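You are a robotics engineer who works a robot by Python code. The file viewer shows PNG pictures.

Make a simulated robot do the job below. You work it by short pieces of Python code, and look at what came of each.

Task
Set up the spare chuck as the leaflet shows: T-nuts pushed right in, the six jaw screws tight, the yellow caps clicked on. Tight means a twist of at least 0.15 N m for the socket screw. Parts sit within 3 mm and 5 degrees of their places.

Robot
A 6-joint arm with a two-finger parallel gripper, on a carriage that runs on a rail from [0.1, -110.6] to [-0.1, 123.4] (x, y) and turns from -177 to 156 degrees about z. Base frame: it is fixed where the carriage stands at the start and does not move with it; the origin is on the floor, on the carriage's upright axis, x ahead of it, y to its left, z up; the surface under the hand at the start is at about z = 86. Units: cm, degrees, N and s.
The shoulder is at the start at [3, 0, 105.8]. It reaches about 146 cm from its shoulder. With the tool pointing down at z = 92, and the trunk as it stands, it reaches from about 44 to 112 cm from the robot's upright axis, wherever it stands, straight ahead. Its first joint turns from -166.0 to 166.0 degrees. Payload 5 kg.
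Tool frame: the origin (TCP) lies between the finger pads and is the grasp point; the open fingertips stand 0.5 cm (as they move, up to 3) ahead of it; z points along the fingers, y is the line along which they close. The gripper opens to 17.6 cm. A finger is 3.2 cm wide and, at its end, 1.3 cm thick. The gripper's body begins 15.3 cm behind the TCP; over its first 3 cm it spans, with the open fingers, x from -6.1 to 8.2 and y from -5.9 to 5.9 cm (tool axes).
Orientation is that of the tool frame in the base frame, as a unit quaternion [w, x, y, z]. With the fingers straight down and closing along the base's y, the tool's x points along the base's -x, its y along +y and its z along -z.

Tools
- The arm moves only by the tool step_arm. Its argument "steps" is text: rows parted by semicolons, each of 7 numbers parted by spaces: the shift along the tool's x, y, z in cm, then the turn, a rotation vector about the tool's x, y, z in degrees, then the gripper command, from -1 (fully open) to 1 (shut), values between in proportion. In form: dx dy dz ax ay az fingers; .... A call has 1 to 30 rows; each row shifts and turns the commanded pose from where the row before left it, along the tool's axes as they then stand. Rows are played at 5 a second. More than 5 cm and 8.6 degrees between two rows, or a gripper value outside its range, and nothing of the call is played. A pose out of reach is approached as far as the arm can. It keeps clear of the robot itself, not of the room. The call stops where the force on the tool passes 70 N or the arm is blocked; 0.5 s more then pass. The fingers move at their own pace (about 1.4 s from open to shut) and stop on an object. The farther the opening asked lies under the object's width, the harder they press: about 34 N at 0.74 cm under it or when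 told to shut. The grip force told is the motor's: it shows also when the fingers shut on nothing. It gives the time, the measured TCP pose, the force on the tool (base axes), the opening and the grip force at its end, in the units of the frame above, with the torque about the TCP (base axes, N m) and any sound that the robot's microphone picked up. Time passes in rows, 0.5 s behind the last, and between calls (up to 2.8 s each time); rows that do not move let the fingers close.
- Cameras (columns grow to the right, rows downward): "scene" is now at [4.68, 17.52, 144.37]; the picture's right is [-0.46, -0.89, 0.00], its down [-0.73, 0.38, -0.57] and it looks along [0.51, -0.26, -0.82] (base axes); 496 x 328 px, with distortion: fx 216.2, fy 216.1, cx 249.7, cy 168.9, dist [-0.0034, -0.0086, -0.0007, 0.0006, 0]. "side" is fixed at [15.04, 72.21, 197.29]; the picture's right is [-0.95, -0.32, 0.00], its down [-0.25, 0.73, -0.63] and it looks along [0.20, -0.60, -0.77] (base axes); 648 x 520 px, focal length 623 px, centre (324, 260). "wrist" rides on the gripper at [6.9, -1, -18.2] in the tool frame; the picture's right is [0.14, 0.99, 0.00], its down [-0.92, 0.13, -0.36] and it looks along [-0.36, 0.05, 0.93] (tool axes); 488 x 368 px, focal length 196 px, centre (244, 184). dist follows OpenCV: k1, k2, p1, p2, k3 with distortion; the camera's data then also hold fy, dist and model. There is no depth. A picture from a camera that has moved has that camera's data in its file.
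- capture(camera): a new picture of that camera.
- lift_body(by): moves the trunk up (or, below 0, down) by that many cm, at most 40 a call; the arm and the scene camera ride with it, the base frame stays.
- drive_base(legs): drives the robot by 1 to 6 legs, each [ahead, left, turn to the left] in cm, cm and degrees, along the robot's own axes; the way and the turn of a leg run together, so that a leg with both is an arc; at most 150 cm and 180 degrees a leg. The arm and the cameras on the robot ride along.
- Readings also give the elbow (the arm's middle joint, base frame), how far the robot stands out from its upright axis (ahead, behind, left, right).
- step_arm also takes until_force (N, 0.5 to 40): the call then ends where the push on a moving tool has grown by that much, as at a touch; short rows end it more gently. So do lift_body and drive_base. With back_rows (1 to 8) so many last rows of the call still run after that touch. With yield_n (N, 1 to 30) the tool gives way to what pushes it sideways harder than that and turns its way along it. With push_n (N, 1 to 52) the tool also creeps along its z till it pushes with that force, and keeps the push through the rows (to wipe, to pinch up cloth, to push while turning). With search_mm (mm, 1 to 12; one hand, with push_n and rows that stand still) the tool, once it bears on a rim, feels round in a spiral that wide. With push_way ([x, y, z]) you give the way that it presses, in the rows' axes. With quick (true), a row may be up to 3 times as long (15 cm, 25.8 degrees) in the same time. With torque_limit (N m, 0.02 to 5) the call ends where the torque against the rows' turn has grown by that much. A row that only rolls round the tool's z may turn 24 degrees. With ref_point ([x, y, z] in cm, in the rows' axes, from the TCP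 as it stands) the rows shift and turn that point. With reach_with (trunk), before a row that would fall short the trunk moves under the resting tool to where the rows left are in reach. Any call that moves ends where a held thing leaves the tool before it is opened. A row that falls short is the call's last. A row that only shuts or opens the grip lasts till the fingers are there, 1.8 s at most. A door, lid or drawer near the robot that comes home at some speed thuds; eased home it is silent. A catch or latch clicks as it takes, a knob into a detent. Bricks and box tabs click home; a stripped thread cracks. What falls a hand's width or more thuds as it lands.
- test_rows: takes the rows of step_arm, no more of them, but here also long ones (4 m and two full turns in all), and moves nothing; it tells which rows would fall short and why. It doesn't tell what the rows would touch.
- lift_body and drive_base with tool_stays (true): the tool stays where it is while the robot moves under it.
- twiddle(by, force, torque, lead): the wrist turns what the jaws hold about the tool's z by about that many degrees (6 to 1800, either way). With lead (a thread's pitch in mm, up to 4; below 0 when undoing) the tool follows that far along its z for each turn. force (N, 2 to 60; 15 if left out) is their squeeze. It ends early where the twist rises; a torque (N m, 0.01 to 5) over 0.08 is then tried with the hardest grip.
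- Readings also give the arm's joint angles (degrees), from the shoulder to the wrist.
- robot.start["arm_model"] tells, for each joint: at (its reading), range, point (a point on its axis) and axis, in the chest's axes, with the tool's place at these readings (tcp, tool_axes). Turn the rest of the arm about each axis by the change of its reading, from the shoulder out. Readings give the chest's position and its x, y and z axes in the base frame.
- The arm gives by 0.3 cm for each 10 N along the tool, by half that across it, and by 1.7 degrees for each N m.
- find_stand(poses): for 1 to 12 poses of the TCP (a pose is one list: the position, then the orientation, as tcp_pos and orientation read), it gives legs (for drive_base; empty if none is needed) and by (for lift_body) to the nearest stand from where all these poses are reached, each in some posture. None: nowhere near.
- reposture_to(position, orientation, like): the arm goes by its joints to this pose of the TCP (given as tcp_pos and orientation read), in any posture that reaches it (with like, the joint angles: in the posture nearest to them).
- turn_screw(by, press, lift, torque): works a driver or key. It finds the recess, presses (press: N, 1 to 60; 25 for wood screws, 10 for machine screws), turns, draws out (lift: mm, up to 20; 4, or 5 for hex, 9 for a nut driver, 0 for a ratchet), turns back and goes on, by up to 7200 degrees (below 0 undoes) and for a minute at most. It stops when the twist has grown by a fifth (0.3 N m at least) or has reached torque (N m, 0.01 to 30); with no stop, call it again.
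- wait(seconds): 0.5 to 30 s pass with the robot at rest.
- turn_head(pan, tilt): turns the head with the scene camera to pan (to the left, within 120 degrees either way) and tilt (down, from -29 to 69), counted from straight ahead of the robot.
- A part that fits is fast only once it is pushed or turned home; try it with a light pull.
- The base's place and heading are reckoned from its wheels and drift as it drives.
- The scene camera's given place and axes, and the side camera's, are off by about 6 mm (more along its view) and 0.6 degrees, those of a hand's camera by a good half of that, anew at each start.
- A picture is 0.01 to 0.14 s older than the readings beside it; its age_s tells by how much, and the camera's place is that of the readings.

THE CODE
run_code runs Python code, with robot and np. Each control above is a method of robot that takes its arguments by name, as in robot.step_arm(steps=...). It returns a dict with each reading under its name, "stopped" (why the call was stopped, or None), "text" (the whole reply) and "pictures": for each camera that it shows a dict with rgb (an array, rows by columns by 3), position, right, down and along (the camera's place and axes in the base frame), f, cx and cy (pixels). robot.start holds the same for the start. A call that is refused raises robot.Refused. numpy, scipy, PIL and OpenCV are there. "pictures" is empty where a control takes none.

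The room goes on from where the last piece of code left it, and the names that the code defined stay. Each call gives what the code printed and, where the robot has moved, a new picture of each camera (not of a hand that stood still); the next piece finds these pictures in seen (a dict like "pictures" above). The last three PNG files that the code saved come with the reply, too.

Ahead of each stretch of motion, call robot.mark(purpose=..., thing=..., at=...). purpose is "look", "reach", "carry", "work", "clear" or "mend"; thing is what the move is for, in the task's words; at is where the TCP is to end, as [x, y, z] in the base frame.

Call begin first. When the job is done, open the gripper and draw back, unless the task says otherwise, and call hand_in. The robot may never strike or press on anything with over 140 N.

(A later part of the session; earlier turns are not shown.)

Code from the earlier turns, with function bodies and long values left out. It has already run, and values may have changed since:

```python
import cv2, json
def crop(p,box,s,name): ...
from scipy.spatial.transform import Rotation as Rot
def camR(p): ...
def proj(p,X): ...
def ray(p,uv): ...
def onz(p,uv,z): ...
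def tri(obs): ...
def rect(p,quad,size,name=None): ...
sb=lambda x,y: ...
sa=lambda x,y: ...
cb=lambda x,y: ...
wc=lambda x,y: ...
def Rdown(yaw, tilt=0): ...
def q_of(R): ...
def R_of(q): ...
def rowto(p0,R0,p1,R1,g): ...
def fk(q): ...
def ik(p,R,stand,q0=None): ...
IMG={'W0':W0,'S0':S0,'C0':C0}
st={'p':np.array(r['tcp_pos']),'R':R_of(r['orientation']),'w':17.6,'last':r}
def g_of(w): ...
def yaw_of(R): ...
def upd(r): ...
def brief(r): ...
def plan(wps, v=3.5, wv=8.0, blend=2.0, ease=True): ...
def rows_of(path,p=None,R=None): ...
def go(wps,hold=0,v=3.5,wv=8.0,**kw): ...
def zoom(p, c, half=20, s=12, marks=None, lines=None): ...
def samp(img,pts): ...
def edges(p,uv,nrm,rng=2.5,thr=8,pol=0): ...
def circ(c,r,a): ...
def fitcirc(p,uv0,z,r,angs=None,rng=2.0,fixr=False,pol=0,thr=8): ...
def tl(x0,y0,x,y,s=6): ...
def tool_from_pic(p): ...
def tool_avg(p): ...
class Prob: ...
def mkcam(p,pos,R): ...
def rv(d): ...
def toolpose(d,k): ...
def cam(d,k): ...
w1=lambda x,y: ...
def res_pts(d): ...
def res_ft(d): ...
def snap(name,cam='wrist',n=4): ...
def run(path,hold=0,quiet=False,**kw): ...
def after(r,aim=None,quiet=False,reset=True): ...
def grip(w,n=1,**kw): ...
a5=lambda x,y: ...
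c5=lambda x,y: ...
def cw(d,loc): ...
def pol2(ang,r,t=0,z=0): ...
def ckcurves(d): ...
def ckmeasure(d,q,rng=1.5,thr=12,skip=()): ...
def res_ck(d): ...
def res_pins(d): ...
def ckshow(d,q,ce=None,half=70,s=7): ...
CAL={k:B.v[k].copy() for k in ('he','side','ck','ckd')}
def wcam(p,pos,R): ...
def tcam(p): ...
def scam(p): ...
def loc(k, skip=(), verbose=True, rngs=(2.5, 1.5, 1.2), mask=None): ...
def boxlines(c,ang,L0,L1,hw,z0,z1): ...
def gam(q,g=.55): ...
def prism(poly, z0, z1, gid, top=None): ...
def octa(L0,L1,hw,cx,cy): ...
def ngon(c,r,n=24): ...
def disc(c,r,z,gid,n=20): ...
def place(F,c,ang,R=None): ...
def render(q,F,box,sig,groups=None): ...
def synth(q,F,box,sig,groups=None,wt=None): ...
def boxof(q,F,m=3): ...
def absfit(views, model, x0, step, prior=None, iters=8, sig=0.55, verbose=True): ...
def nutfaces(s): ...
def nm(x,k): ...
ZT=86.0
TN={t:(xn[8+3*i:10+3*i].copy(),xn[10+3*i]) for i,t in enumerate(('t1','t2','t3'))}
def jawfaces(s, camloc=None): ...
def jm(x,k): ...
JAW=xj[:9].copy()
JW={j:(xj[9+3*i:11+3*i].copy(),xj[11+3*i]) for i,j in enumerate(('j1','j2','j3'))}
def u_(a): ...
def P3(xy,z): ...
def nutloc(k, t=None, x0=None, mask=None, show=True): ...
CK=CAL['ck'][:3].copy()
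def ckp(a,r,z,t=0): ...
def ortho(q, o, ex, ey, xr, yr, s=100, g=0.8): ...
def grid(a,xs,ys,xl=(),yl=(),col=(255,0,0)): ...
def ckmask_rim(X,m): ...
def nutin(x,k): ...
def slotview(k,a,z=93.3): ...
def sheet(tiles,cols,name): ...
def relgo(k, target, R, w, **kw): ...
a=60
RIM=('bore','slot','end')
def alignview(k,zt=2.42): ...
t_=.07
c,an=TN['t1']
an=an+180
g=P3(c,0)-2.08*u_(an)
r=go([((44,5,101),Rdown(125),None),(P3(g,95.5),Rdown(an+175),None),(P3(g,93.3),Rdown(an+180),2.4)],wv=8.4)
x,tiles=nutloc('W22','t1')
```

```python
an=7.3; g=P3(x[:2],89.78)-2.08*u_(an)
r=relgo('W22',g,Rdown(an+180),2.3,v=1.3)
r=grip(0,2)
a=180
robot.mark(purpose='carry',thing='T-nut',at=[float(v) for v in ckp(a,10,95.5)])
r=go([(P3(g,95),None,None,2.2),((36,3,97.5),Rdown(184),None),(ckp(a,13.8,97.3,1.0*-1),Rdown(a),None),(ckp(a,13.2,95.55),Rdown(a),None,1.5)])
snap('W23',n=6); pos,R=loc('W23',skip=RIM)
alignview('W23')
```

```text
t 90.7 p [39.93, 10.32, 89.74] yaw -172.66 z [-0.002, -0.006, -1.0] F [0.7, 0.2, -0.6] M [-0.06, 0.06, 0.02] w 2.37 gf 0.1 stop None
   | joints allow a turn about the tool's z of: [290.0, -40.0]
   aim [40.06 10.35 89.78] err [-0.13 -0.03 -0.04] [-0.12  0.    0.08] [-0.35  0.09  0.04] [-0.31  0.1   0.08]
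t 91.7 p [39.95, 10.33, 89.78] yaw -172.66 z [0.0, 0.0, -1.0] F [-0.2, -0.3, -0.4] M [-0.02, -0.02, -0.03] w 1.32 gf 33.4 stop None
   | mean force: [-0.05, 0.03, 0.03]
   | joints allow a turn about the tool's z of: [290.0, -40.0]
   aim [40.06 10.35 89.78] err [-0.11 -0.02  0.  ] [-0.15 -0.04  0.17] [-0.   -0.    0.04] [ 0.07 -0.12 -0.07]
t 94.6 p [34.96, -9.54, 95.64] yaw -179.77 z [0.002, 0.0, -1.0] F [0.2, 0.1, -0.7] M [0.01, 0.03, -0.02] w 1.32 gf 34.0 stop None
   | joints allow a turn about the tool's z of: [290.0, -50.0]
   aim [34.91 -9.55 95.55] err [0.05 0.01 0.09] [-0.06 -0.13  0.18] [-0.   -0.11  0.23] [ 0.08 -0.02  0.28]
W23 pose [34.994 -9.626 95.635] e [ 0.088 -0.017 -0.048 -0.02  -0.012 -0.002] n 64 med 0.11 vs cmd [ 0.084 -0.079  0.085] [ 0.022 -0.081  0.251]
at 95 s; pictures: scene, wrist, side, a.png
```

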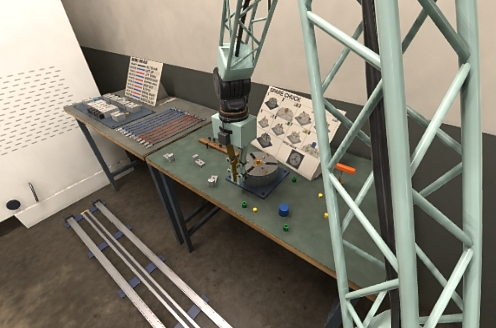

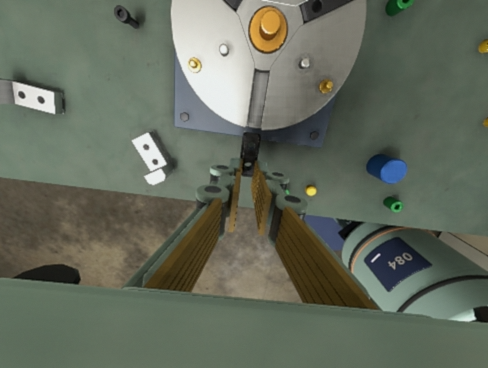

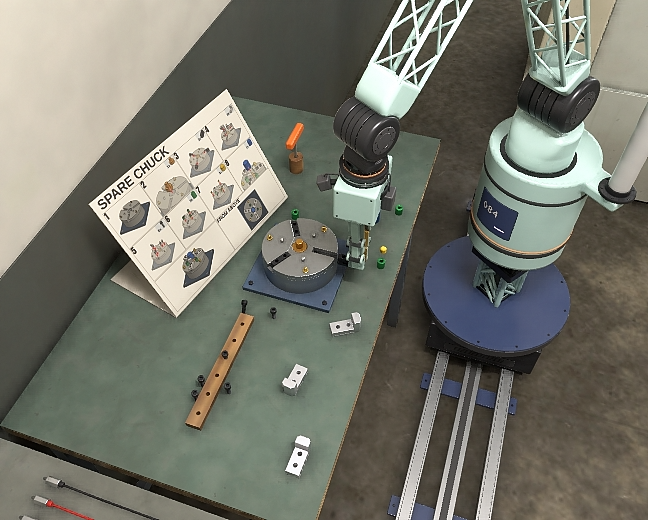

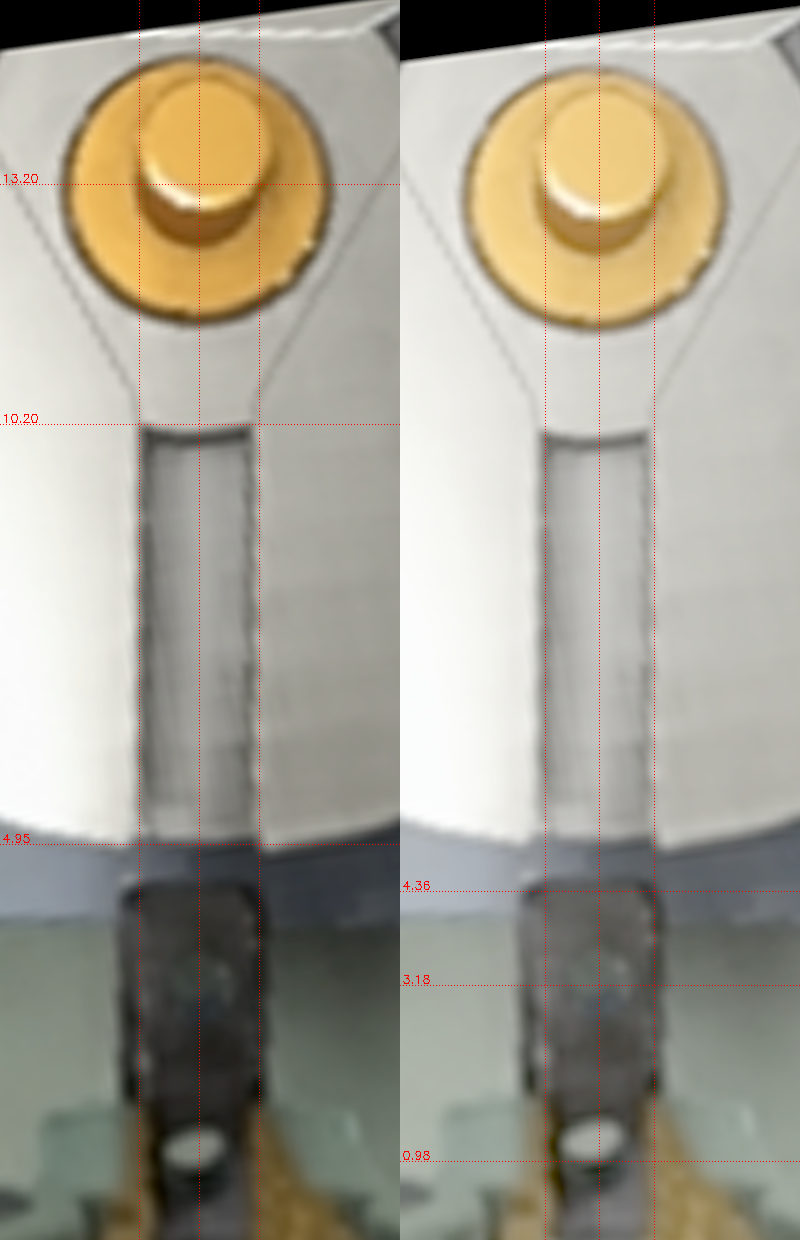

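```python
robot.mark(purpose='work',thing='T-nut',at=[float(v) for v in ckp(a,3.5,96.3)])
t_=0.0
r=go([(ckp(a,12.9,95.54,t_),None,None),(ckp(a,10.08,95.54,t_),None,None)],v=.35,until_force=8,hold=2)
if not r['stopped']:
    r=run([(ckp(a,10.08,95.54,t_),Rdown(a),2.1)]*2+[(ckp(a,rr,z,t_),Rdown(a),w) for rr,z,w in ((10.08,96.1,2.1),(10,96.65,2.1),(9.4,96.7,1.3),(8.8,96.6,.5),(8.8,96.3,.5),(8.8,96.0,.5))]+plan.__call__([(ckp(a,8.8,96.0,t_),Rdown(a),.5)])[-1:],quiet=True)
    r=go([(ckp(a,3.5,95.93,t_),None,None)],v=.35,hold=1)
    robot.mark(purpose='clear',thing='T-nut',at=[float(v) for v in ckp(a,5,102)])
    r=go([(ckp(a,3.5,97.5,t_),None,.5,.8),(ckp(a,5.5,102),None,3.0)],v=2)
snap('W24',n=6); loc('W24',skip=RIM); snap('S24','side'); IMG['S24']['q']=scam(IMG['S24'])
sheet([slotview('W24',a),slotview('S24',a),slotview('W24',-60),slotview('W24',60)],4,'a.png')
```

```text
t 97.3 p [37.87, -9.49, 95.6] yaw -179.66 z [0.002, 0.0, -1.0] F [-0.1, 1.9, -0.6] M [0.04, 0.03, 0.05] w 1.32 gf 34.0 stop None
   | mean force: [-1.1, 1.34, 0.14]
   | joints allow a turn about the tool's z of: [290.0, -50.0]
   aim [38.03 -9.55 95.54] err [-0.16  0.06  0.06] [-0.06 -0.07  0.11] [-0.   -0.11  0.34] [ 0.02 -0.1   0.24]
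t 104.2 p [44.35, -9.58, 96.29] yaw 179.77 z [-0.008, 0.0, -1.0] F [-3.8, 0.5, 6.6] M [0.05, 0.1, 0.01] w 0.34 gf 0.0 stop None
   | joints allow a turn about the tool's z of: [300.0, -40.0]
   aim [44.61 -9.55 95.93] err [-0.26 -0.03  0.36] [-0.11 -0.04  0.44] [ 0.    0.46 -0.23] [-0.02  0.36 -0.17]
t 105.8 p [42.47, -9.55, 102.1] yaw 179.89 z [0.002, 0.004, -1.0] F [0.4, 0.6, 0.9] M [-0.07, 0.07, -0.02] w 2.98 gf 0.0 stop None
   | joints allow a turn about the tool's z of: [300.0, -40.0]
   aim [ 42.61  -9.55 102.  ] err [-0.14 -0.    0.1 ] [-0.19 -0.1   0.12] [ 0.23 -0.11 -0.11] [ 0.1  -0.13 -0.31]
W24 pose [ 42.626  -9.627 102.154] e [ 0.184 -0.027  0.043 -0.002 -0.002 -0.001] n 92 med 0.13 vs cmd [ 0.017 -0.079  0.154] [ 0.165 -0.123 -0.215]
at 106 s; pictures: scene, wrist, side, a.png
```

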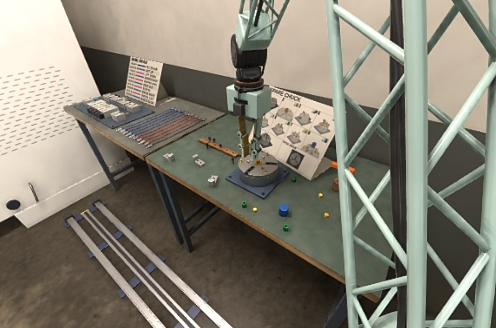

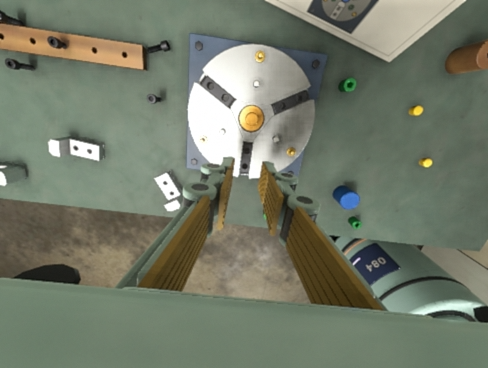

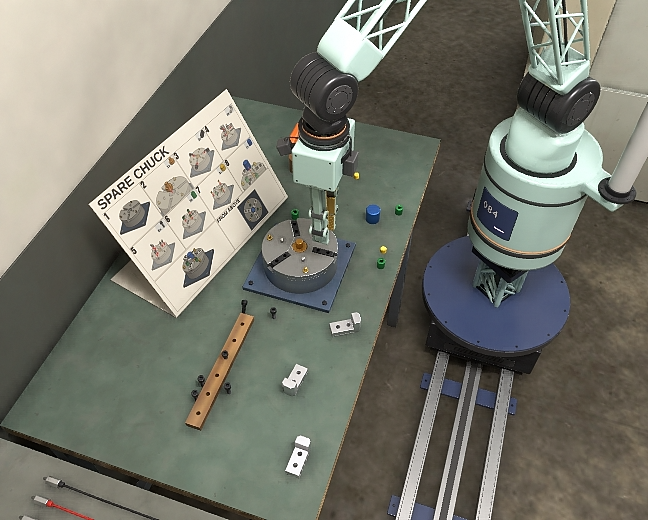

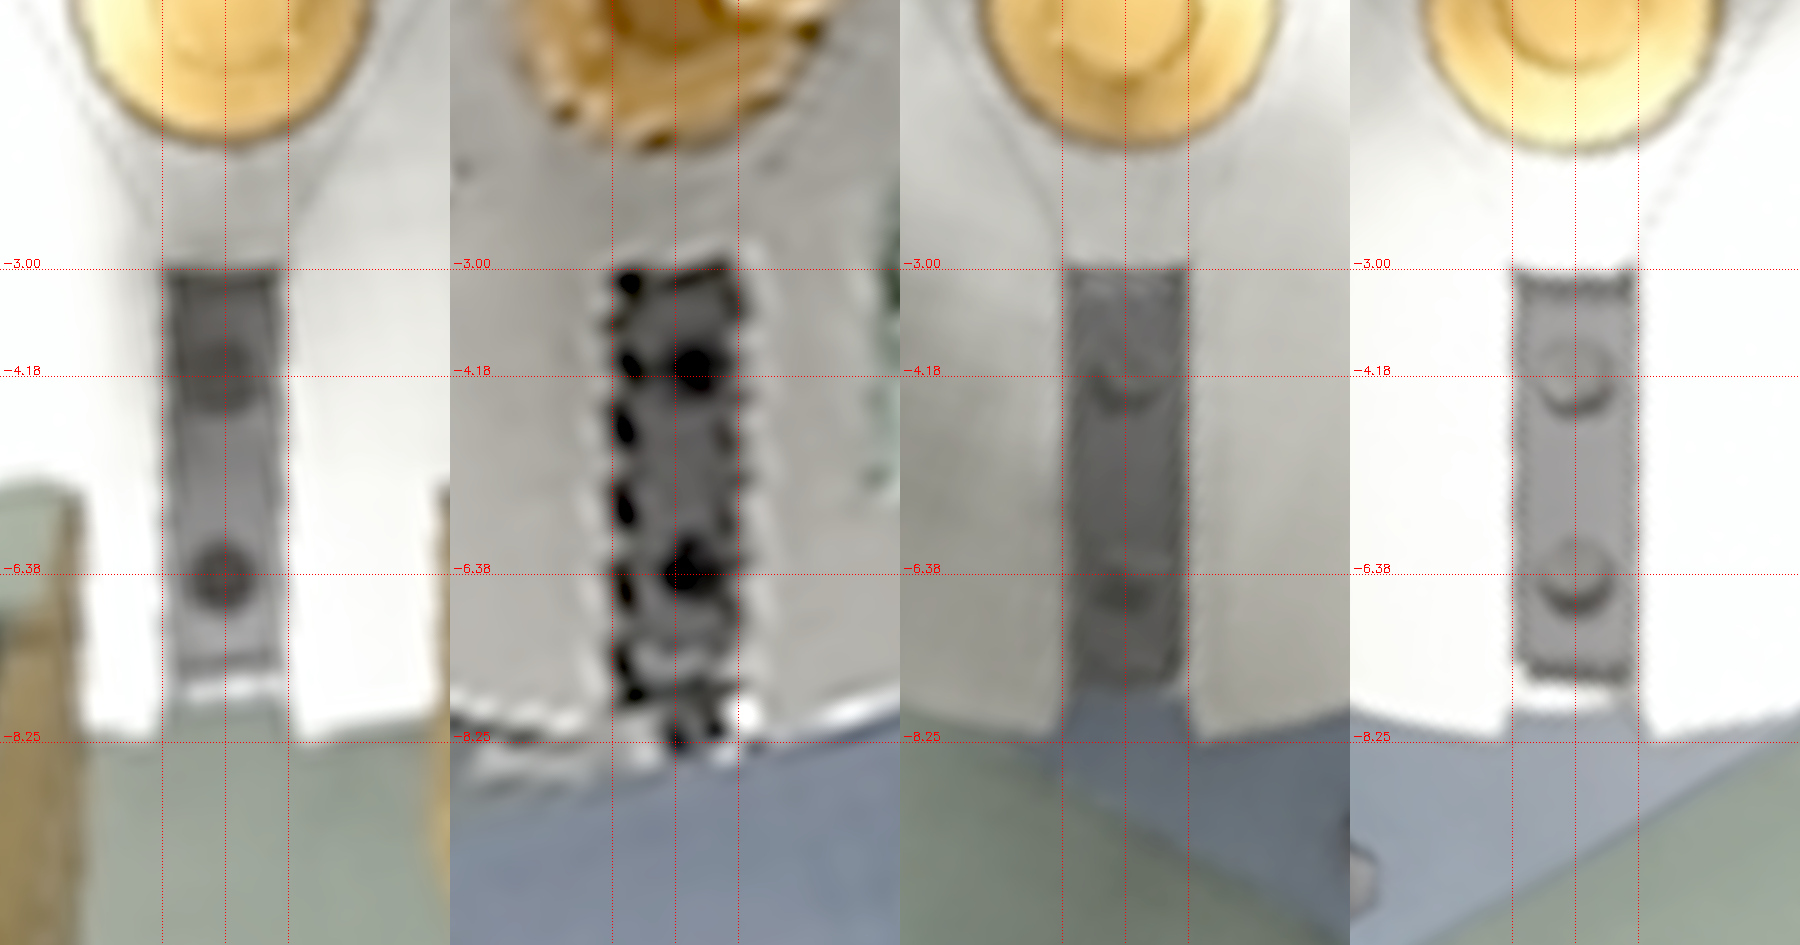

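```python
st['p']=(st['p']+IMG['W24']['T'][0])/2
c,an=JW['j3']
robot.mark(purpose='reach',thing='jaw',at=[float(c[0]),float(c[1]),89.5])
r=go([((35,24,100),Rdown(110),3.8),(P3(c,96)+[0,-1,0],Rdown(an+183),None),(P3(c,93.5),Rdown(an+180),3.8)])
snap('W25')
def fingermask(k,box,extra=.0):
    # 0 where the fingers hide the view
    q=tcam(IMG[k]); w=IMG[k]['w']/2; m=np.ones(IMG[k]['rgb'].shape[:2],np.uint8)
    for s in (-1,1):
        for (y0,y1,z0,z1,hx) in ((w-.1,w+1.45,-1.5,3.1,1.72),(w-.1,w+2.7,-3.0,-.2,2.1),(w-.05,w+3.6,-14,-2,2.3)):
            Pn=np.array([[x,s*y,z] for x in (-hx,hx) for y in (y0,y1) for z in (z0,z1)])
            cv2.fillConvexPoly(m,cv2.convexHull(np.round(proj(q,Pn)).astype(np.int32)),0)
    return m[box[1]:box[3],box[0]:box[2]].astype(float)
def jawfit(k,q,x0,z,verbose=False):
    def mdl(x,_):
        c=[x[0],x[1],z]; return place(jawfaces(JAW,Rot.from_euler('z',-x[2],degrees=True).apply(q['position']-c)),c,x[2])
    x,sd,tiles=absfit([(q,0,lambda b:fingermask(k,b))],mdl,x0,[.03,.03,.6],iters=6,verbose=verbose); return x,tiles
p=IMG['W25']; p['T']=tool_avg(p); x,tiles=jawfit('W25',wcam(p,*p['T']),[*c,an],ZT); print(x,JW['j3'],p['T'][0],st['p'])
sheet(tiles+[zoom(IMG['W25'],(246,160),50,8)],3,'a.png')
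```

```text
t 109.5 p [33.2, 32.89, 93.41] yaw 88.22 z [0.003, -0.006, -1.0] F [0.2, -0.3, -0.6] M [0.08, 0.06, -0.01] w 3.85 gf 0.0 stop None
   | joints allow a turn about the tool's z of: [180.0, -150.0]
   aim [33.32 32.86 93.5 ] err [-0.12  0.03 -0.09] [-0.25  0.03  0.02] [-0.33 -0.16  0.3 ] [-0.28 -0.01  0.17]
[ 33.2    32.993 -92.689] (array([33.322, 32.865]), np.float64(-92.07921050737588)) [33.137 32.891 93.463] [33.322 32.865 93.5  ]
at 109 s; pictures: scene, wrist, side, a.png
```

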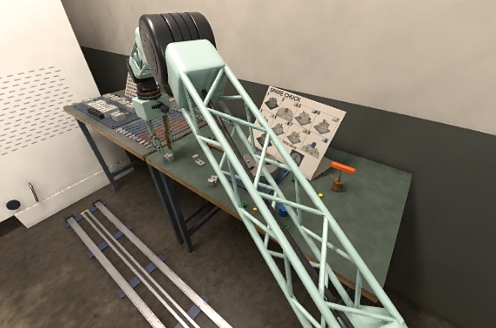

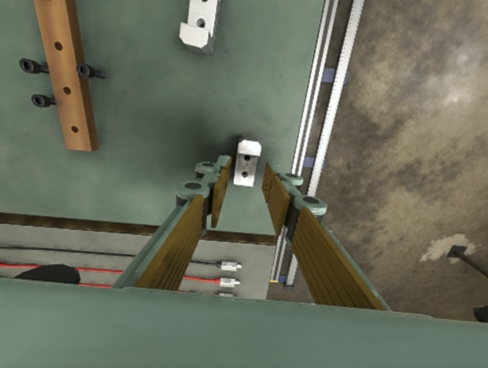

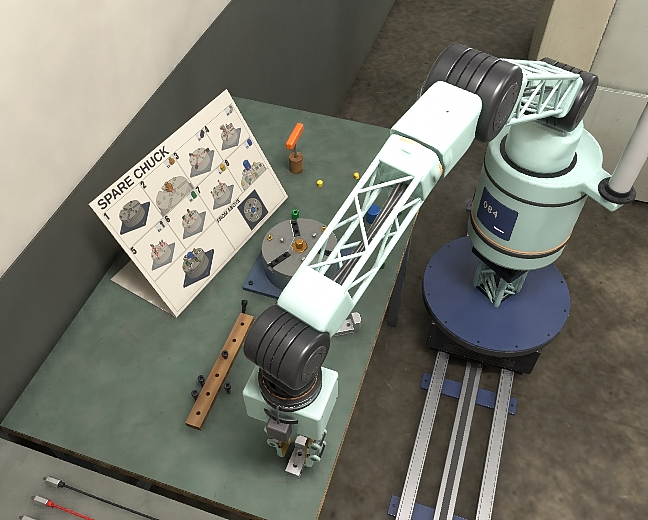

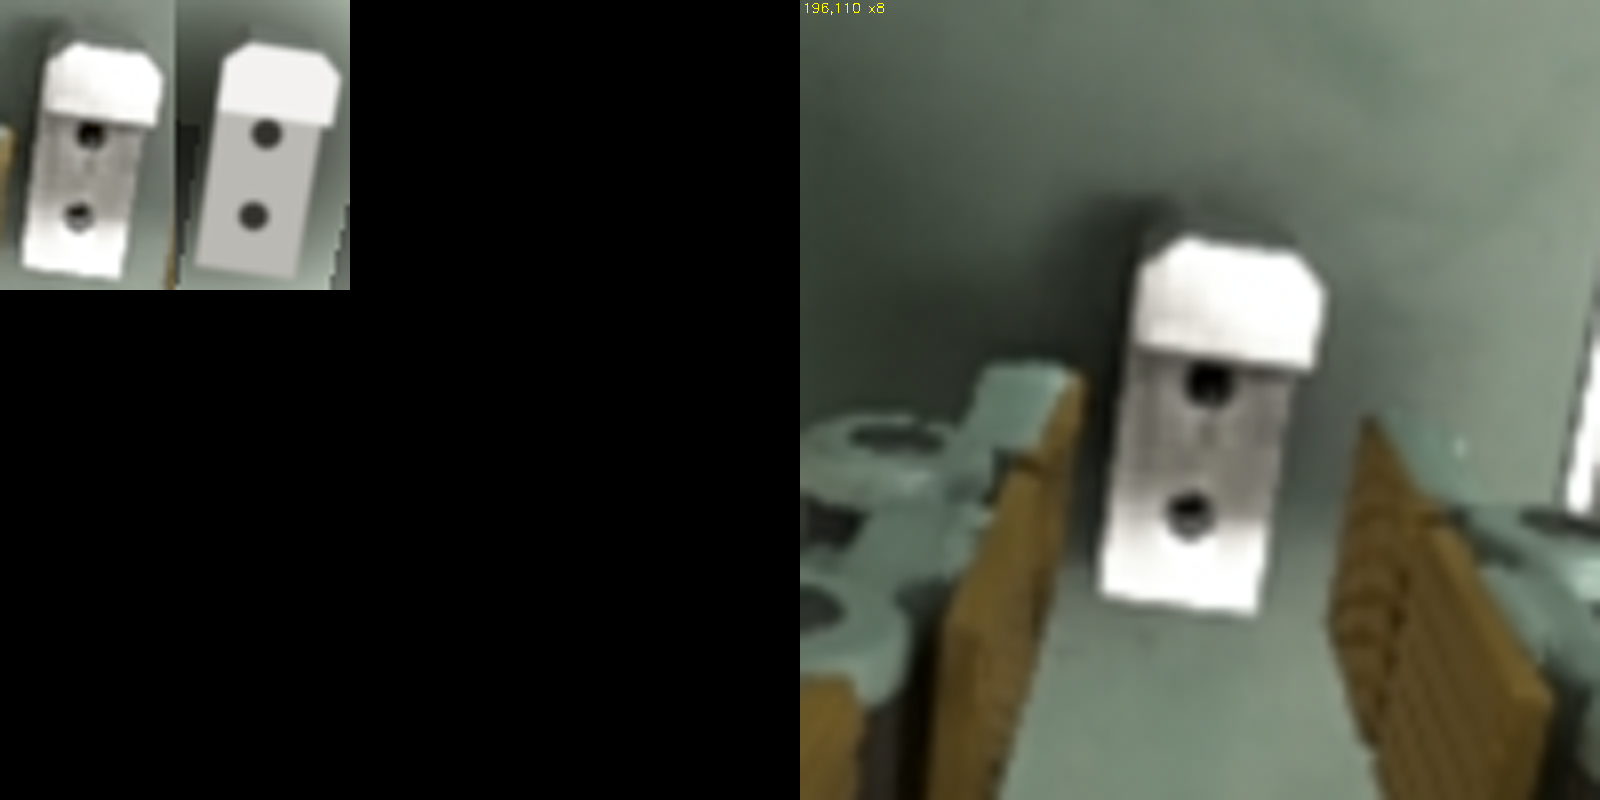

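```python
g=P3(x[:2],89.5)-.1*u_(x[2])
r=relgo('W25',g,Rdown(x[2]+180),3.4,v=1.3)
r=grip(0,2); zg=st['mp'][2]
snap('W26')
a=180
robot.mark(purpose='carry',thing='jaw',at=[float(v) for v in ckp(a,5.4,96.7)])
r=go([(P3(g,95),None,None,2.0),((37,15,100),Rdown(130),None),(ckp(a,5.8,100,-1.5),Rdown(a-3),None),(ckp(a,5.4,97.6),Rdown(a),None,1.3)])
snap('W27',n=6); pos,R=loc('W27',skip=RIM)
def jawinhand(k,zb):
    # jaw pose in a frame aligned with the tool: X=tool x, Y=-tool y, Z=-tool z
    q=wcam(IMG[k],np.zeros(3),Rdown(180)); x,tiles=jawfit(k,q,[.1,0,0],-zb); return x,tiles,q
xh,tiles,qh=jawinhand('W27',zg-ZT); print(zg,xh)
xh2,tiles2,_=jawinhand('W26',zg-ZT); print(xh2)
a1,xs,ys=ortho(qh,[0,0,-(zg-ZT)+1.35],[1,0,0],[0,-1,0],(-3.5,5),(-2.5,2.5),100)
sheet(tiles+[grid(a1,xs,ys,(xh[0]-1.1,xh[0]+1.1),(-xh[1],)),ckshow(CAL,IMG['W27']['q'],IMG['W27']['ce'],85,5)],3,'a.png')
```

```text
t 110.8 p [33.2, 33.16, 89.52] yaw 87.73 z [-0.0, -0.006, -1.0] F [-0.4, -0.2, 0.0] M [-0.03, 0.03, 0.04] w 3.43 gf 0.2 stop None
   | joints allow a turn about the tool's z of: [180.0, -150.0]
   aim [33.39 33.07 89.5 ] err [-0.19  0.09  0.02] [-0.12  0.07  0.01] [-0.32  0.01  0.42] [-0.27 -0.02  0.46]
t 111.7 p [33.19, 33.14, 89.53] yaw 87.25 z [-0.0, -0.006, -1.0] F [-0.3, -0.6, 0.6] M [-0.03, 0.02, 0.0] w 2.63 gf 34.0 stop None
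   | mean force: [-0.01, 0.07, -0.14]
   | joints allow a turn about the tool's z of: [180.0, -150.0]
   aim [33.39 33.07 89.5 ] err [-0.2   0.07  0.03] [-0.11  0.04  0.05] [-0.32  0.01 -0.07] [-0.4  -0.03 -0.16]
t 116.1 p [42.61, -9.49, 97.55] yaw -179.89 z [-0.002, -0.004, -1.0] F [0.2, 0.9, -0.7] M [-0.06, 0.06, 0.0] w 2.63 gf 33.5 stop None
   | joints allow a turn about the tool's z of: [300.0, -40.0]
   aim [42.71 -9.55 97.6 ] err [-0.1   0.06 -0.05] [ 0.04  0.02 -0.01] [-0.23  0.11  0.11] [-0.1   0.01  0.17]
W27 pose [42.85  -9.517 97.579] e [ 0.171 -0.007  0.007 -0.001 -0.002 -0.   ] n 83 med 0.13 vs cmd [ 0.14   0.03  -0.021] [-0.163  0.062  0.141]
89.54089117407366 [ 0.091  0.019 -0.891]
[ 0.138  0.022 -0.655]
at 116 s; pictures: scene, wrist, side, a.png
```

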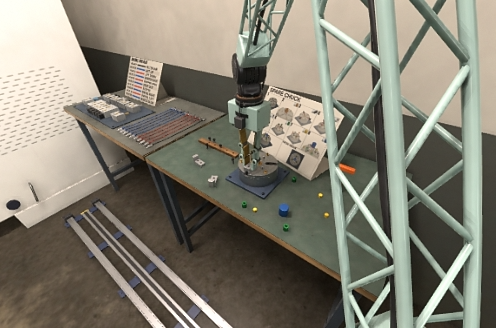

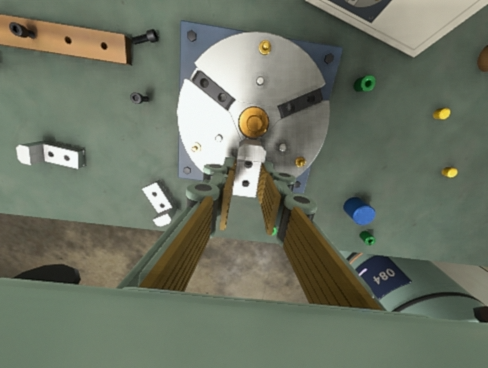

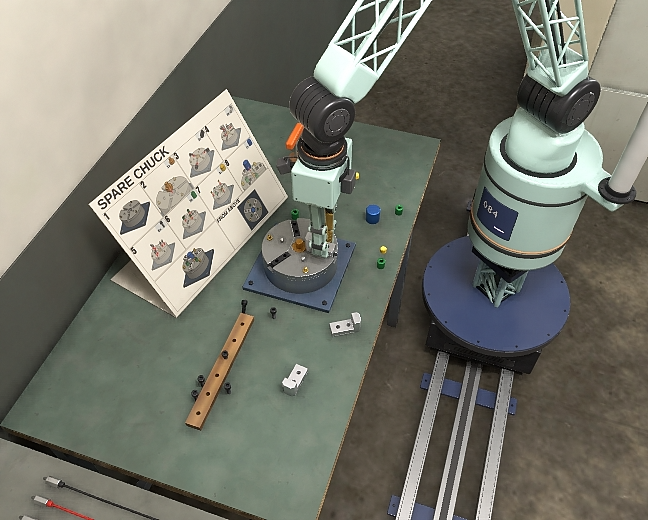

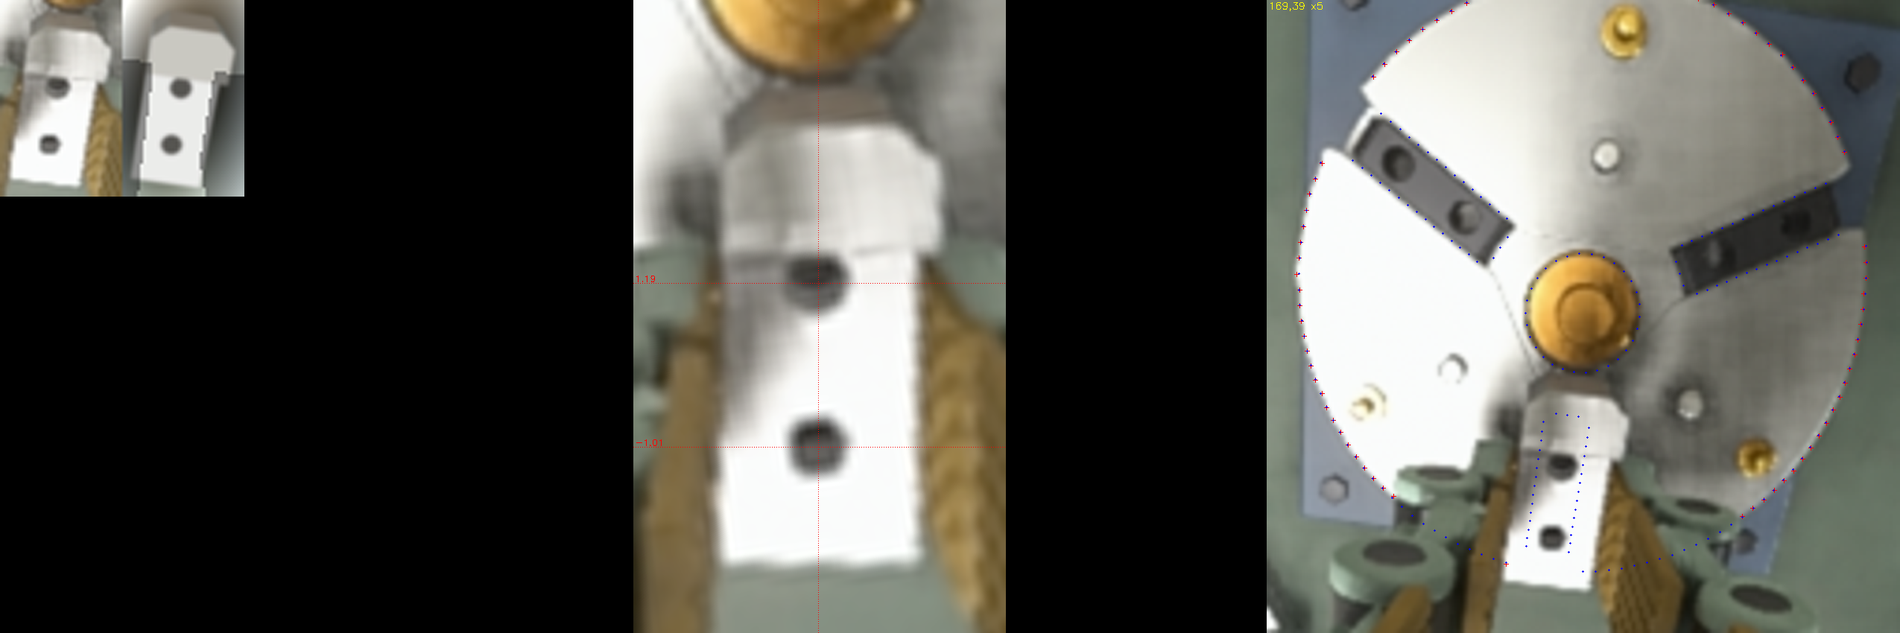

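```python
def vgo(k,targets,**kw):
    # targets in the chuck-measured frame; picture k was taken at the present command
    off=st['p']-IMG[k]['T'][0]; st['p']=st['p']-off
    return go(targets,**kw)
r=vgo('W27',[(ckp(a,5.40,97.2,.02),Rdown(a-.14),None),(ckp(a,5.40,96.66,.02),None,None)],v=.25,hold=3)
snap('W28',n=6); pos,R=loc('W28',skip=RIM)
def jawview(k,a,z=94.57,s=110):
    a1,xs,ys=ortho(IMG[k]['q'],P3(CK,z),-u_(a),u_(a+90),(-8.8,-.5),(-2.2,2.2),s,.9); return grid(a1,xs,ys,(-4.2,-6.4,-7.97),(-1.32,0,1.32))
sheet([jawview('W28',a),jawview('W28',a,93.22),zoom(snap('S28','side'),(322,245),26,16)],3,'a.png')
```

```text
t 117.8 p [42.45, -9.61, 96.91] yaw -180.00 z [0.004, -0.002, -1.0] F [-0.2, -1.1, 4.3] M [-0.02, -0.15, -0.02] w 2.63 gf 33.4 stop None
   | mean force: [-0.34, -0.57, 5.12]
   | joints allow a turn about the tool's z of: [300.0, -40.0]
   aim [42.71 -9.57 96.66] err [-0.26 -0.04  0.25] [-0.13 -0.12  0.21] [-0.11 -0.23  0.14] [-0.13 -0.3   0.27]
W28 pose [42.689 -9.601 96.909] e [ 0.175  0.048  0.021  0.002 -0.002  0.002] n 83 med 0.13 vs cmd [-0.021 -0.034  0.249] [-0.123 -0.269  0.207]
at 118 s; pictures: scene, wrist, side, a.png
```

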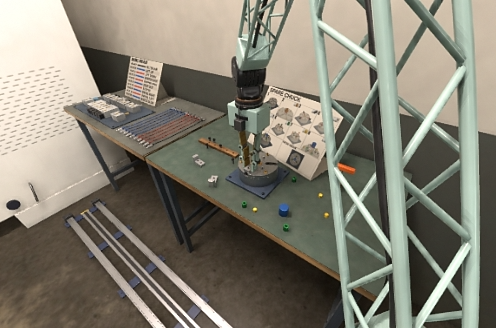

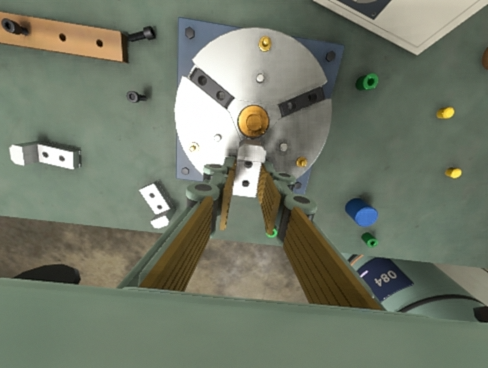

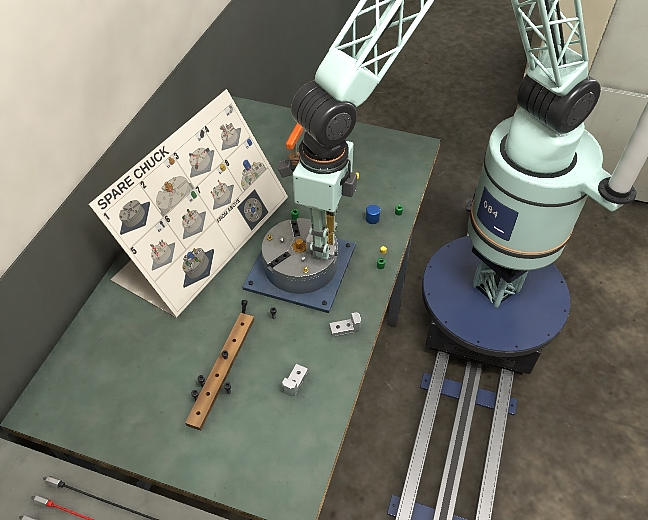

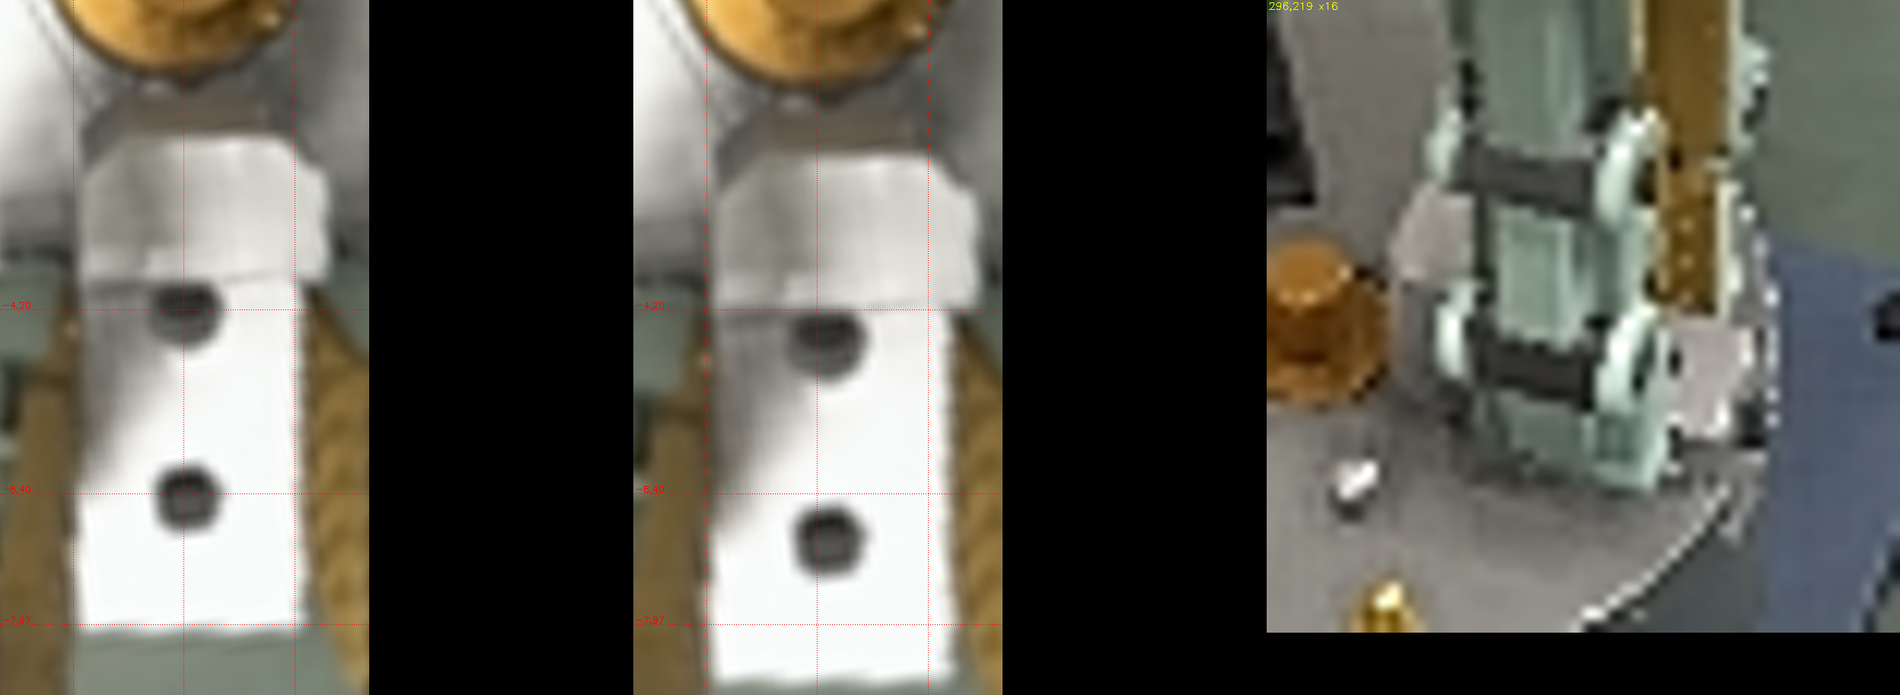

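```python
robot.mark(purpose='clear',thing='jaw',at=[float(v) for v in ckp(a,5.4,101)])
p0=st['p'].copy(); p0[2]=96.85
r=run([(p0,st['R'],2.5)]+[(p0,st['R'],3.4)]*2,quiet=True)
r=go([(P3(p0,101.5),None,3.5)],v=1.8)
snap('W29',n=6); loc('W29',skip=RIM)
c,an=JW['j2']
robot.mark(purpose='reach',thing='jaw',at=[float(c[0]),float(c[1]),89.5])
r=go([((40,8,101),Rdown(125),3.8),(P3(c,96)+[0,-1,0],Rdown(an+4),None),(P3(c,93.5),Rdown(an),3.8)])
snap('W30'); p=IMG['W30']; p['T']=tool_avg(p); x,tiles=jawfit('W30',wcam(p,*p['T']),[*c,an],ZT); print(x,JW['j2'],p['T'][0],st['p'])
sheet([jawview('W29',180,94.65,90),zoom(IMG['W30'],(246,160),40,8)]+tiles,3,'a.png')
```

```text
t 120.1 p [42.52, -9.54, 101.58] yaw -180.00 z [0.002, -0.004, -1.0] F [-0.4, 0.2, -0.6] M [0.03, 0.0, 0.0] w 3.47 gf 0.1 stop None
   | joints allow a turn about the tool's z of: [300.0, -40.0]
   aim [ 42.71  -9.57 101.5 ] err [-0.19  0.03  0.08] [-0.2   0.    0.19] [-0.23 -0.11  0.14] [-0.15 -0.12  0.31]
W29 pose [ 42.723  -9.587 101.593] e [ 0.207 -0.033 -0.041 -0.002 -0.001 -0.001] n 89 med 0.1 vs cmd [ 0.013 -0.02   0.093] [-0.19  -0.121  0.225]
t 123.6 p [39.13, 17.38, 93.6] yaw 83.84 z [0.001, -0.001, -1.0] F [-1.0, 0.6, -0.3] M [0.03, 0.0, 0.02] w 3.78 gf 0.0 stop None
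   | joints allow a turn about the tool's z of: [190.0, -150.0]
   aim [39.25 17.49 93.5 ] err [-0.12 -0.11  0.1 ] [-0.14  0.05  0.09] [-0.09 -0.08  0.23] [-0.02 -0.    0.12]
[39.231 17.631 83.059] (array([39.253, 17.493]), np.float64(83.60497648641179)) [39.121 17.46  93.594] [39.253 17.493 93.5  ]
at 124 s; pictures: scene, wrist, side, a.png
```

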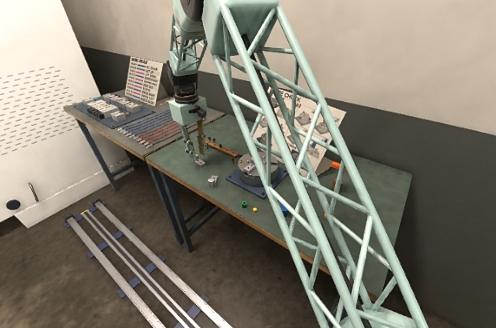

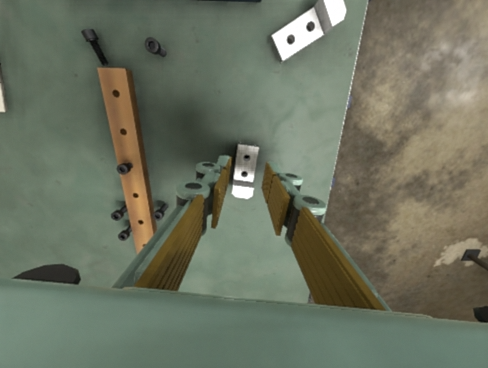

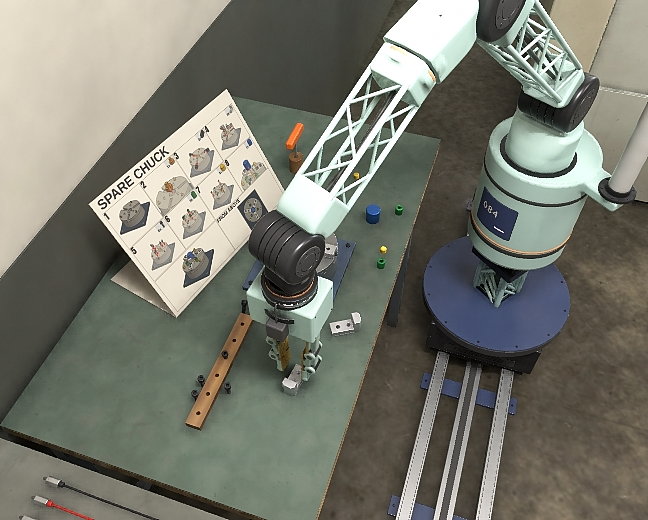

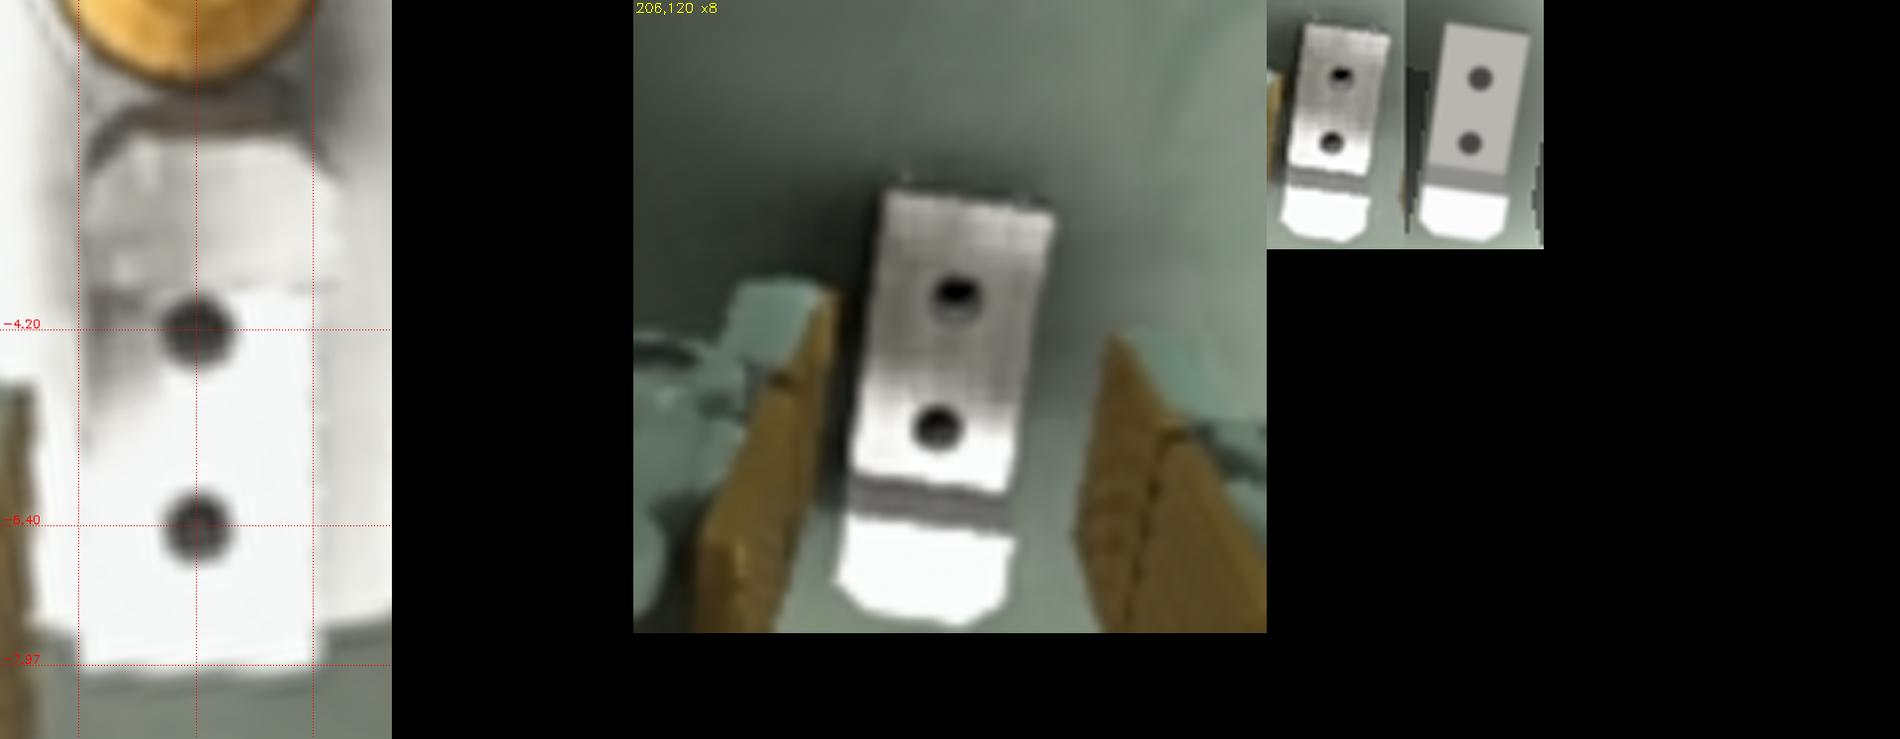

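```python
g=P3(x[:2],89.45)
r=relgo('W30',g,Rdown(83.3),3.4,v=1.3)
r=grip(0,2); zg=st['mp'][2]
snap('W31')
a=-60
robot.mark(purpose='carry',thing='jaw',at=[float(v) for v in ckp(a,5.3,96.8)])
r=go([(P3(g,96),None,None,2.0),((44,5,102.5),Rdown(98),None),(ckp(a,4.5,102),Rdown(119),None),(ckp(a,5.3,100.5),Rdown(120),None,1.5),(ckp(a,5.3,97.6),Rdown(120),None,1.3)])
snap('W32',n=6); pos,R=loc('W32',skip=RIM)
def jawinhand(k,zb,ang=0):
    q=wcam(IMG[k],np.zeros(3),Rdown(180)); x,tiles=jawfit(k,q,[0,0,ang],-zb); return x,tiles,q
xh,tiles,qh=jawinhand('W32',zg-ZT,180); print(zg,xh)
xh2,tiles2,_=jawinhand('W31',zg-ZT,180); print(xh2)
a1,xs,ys=ortho(qh,[0,0,-(zg-ZT)+1.35],[1,0,0],[0,-1,0],(-4,4),(-2.5,2.5),100)
sheet([grid(a1,xs,ys,(xh[0]-1.1,xh[0]+1.1),(-xh[1],)),ckshow(CAL,IMG['W32']['q'],IMG['W32']['ce'],85,5)],3,'a.png')
```

```text
t 125.1 p [39.18, 17.71, 89.51] yaw 83.35 z [-0.001, -0.001, -1.0] F [-0.1, -0.9, -0.8] M [-0.01, 0.03, 0.0] w 3.39 gf 0.1 stop None
   | joints allow a turn about the tool's z of: [190.0, -150.0]
   aim [39.36 17.66 89.45] err [-0.18  0.05  0.06] [-0.26  0.06  0.19] [-0.08  0.09  0.05] [ 0.03 -0.06  0.01]
t 126.0 p [39.18, 17.7, 89.52] yaw 83.35 z [-0.001, -0.001, -1.0] F [-0.5, 0.1, 0.8] M [0.0, -0.02, 0.02] w 2.63 gf 33.2 stop None
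   | mean force: [-0.17, 0.16, 0.15]
   | joints allow a turn about the tool's z of: [190.0, -150.0]
   aim [39.36 17.66 89.45] err [-0.18  0.04  0.07] [-0.27  0.06  0.19] [-0.08  0.09  0.05] [ 0.03 -0.02  0.02]
t 130.1 p [50.59, -14.17, 97.53] yaw 119.90 z [0.001, -0.003, -1.0] F [1.1, -0.3, -1.1] M [0.01, -0.02, -0.01] w 2.63 gf 33.3 stop None
   | joints allow a turn about the tool's z of: [240.0, -90.0]
   aim [ 50.76 -14.14  97.6 ] err [-0.17 -0.03 -0.07] [-0.23  0.03  0.02] [-0.16 -0.04 -0.1 ] [-0.23 -0.02 -0.11]
W32 pose [ 50.65  -14.244  97.591] e [ 0.09  -0.104  0.018 -0.015 -0.02  -0.001] n 78 med 0.15 vs cmd [-0.11  -0.107 -0.009] [-0.209 -0.048 -0.105]
89.5819993036497 [  0.06    0.005 179.959]
[  0.065   0.007 180.049]
at 130 s; pictures: scene, wrist, side, a.png
```

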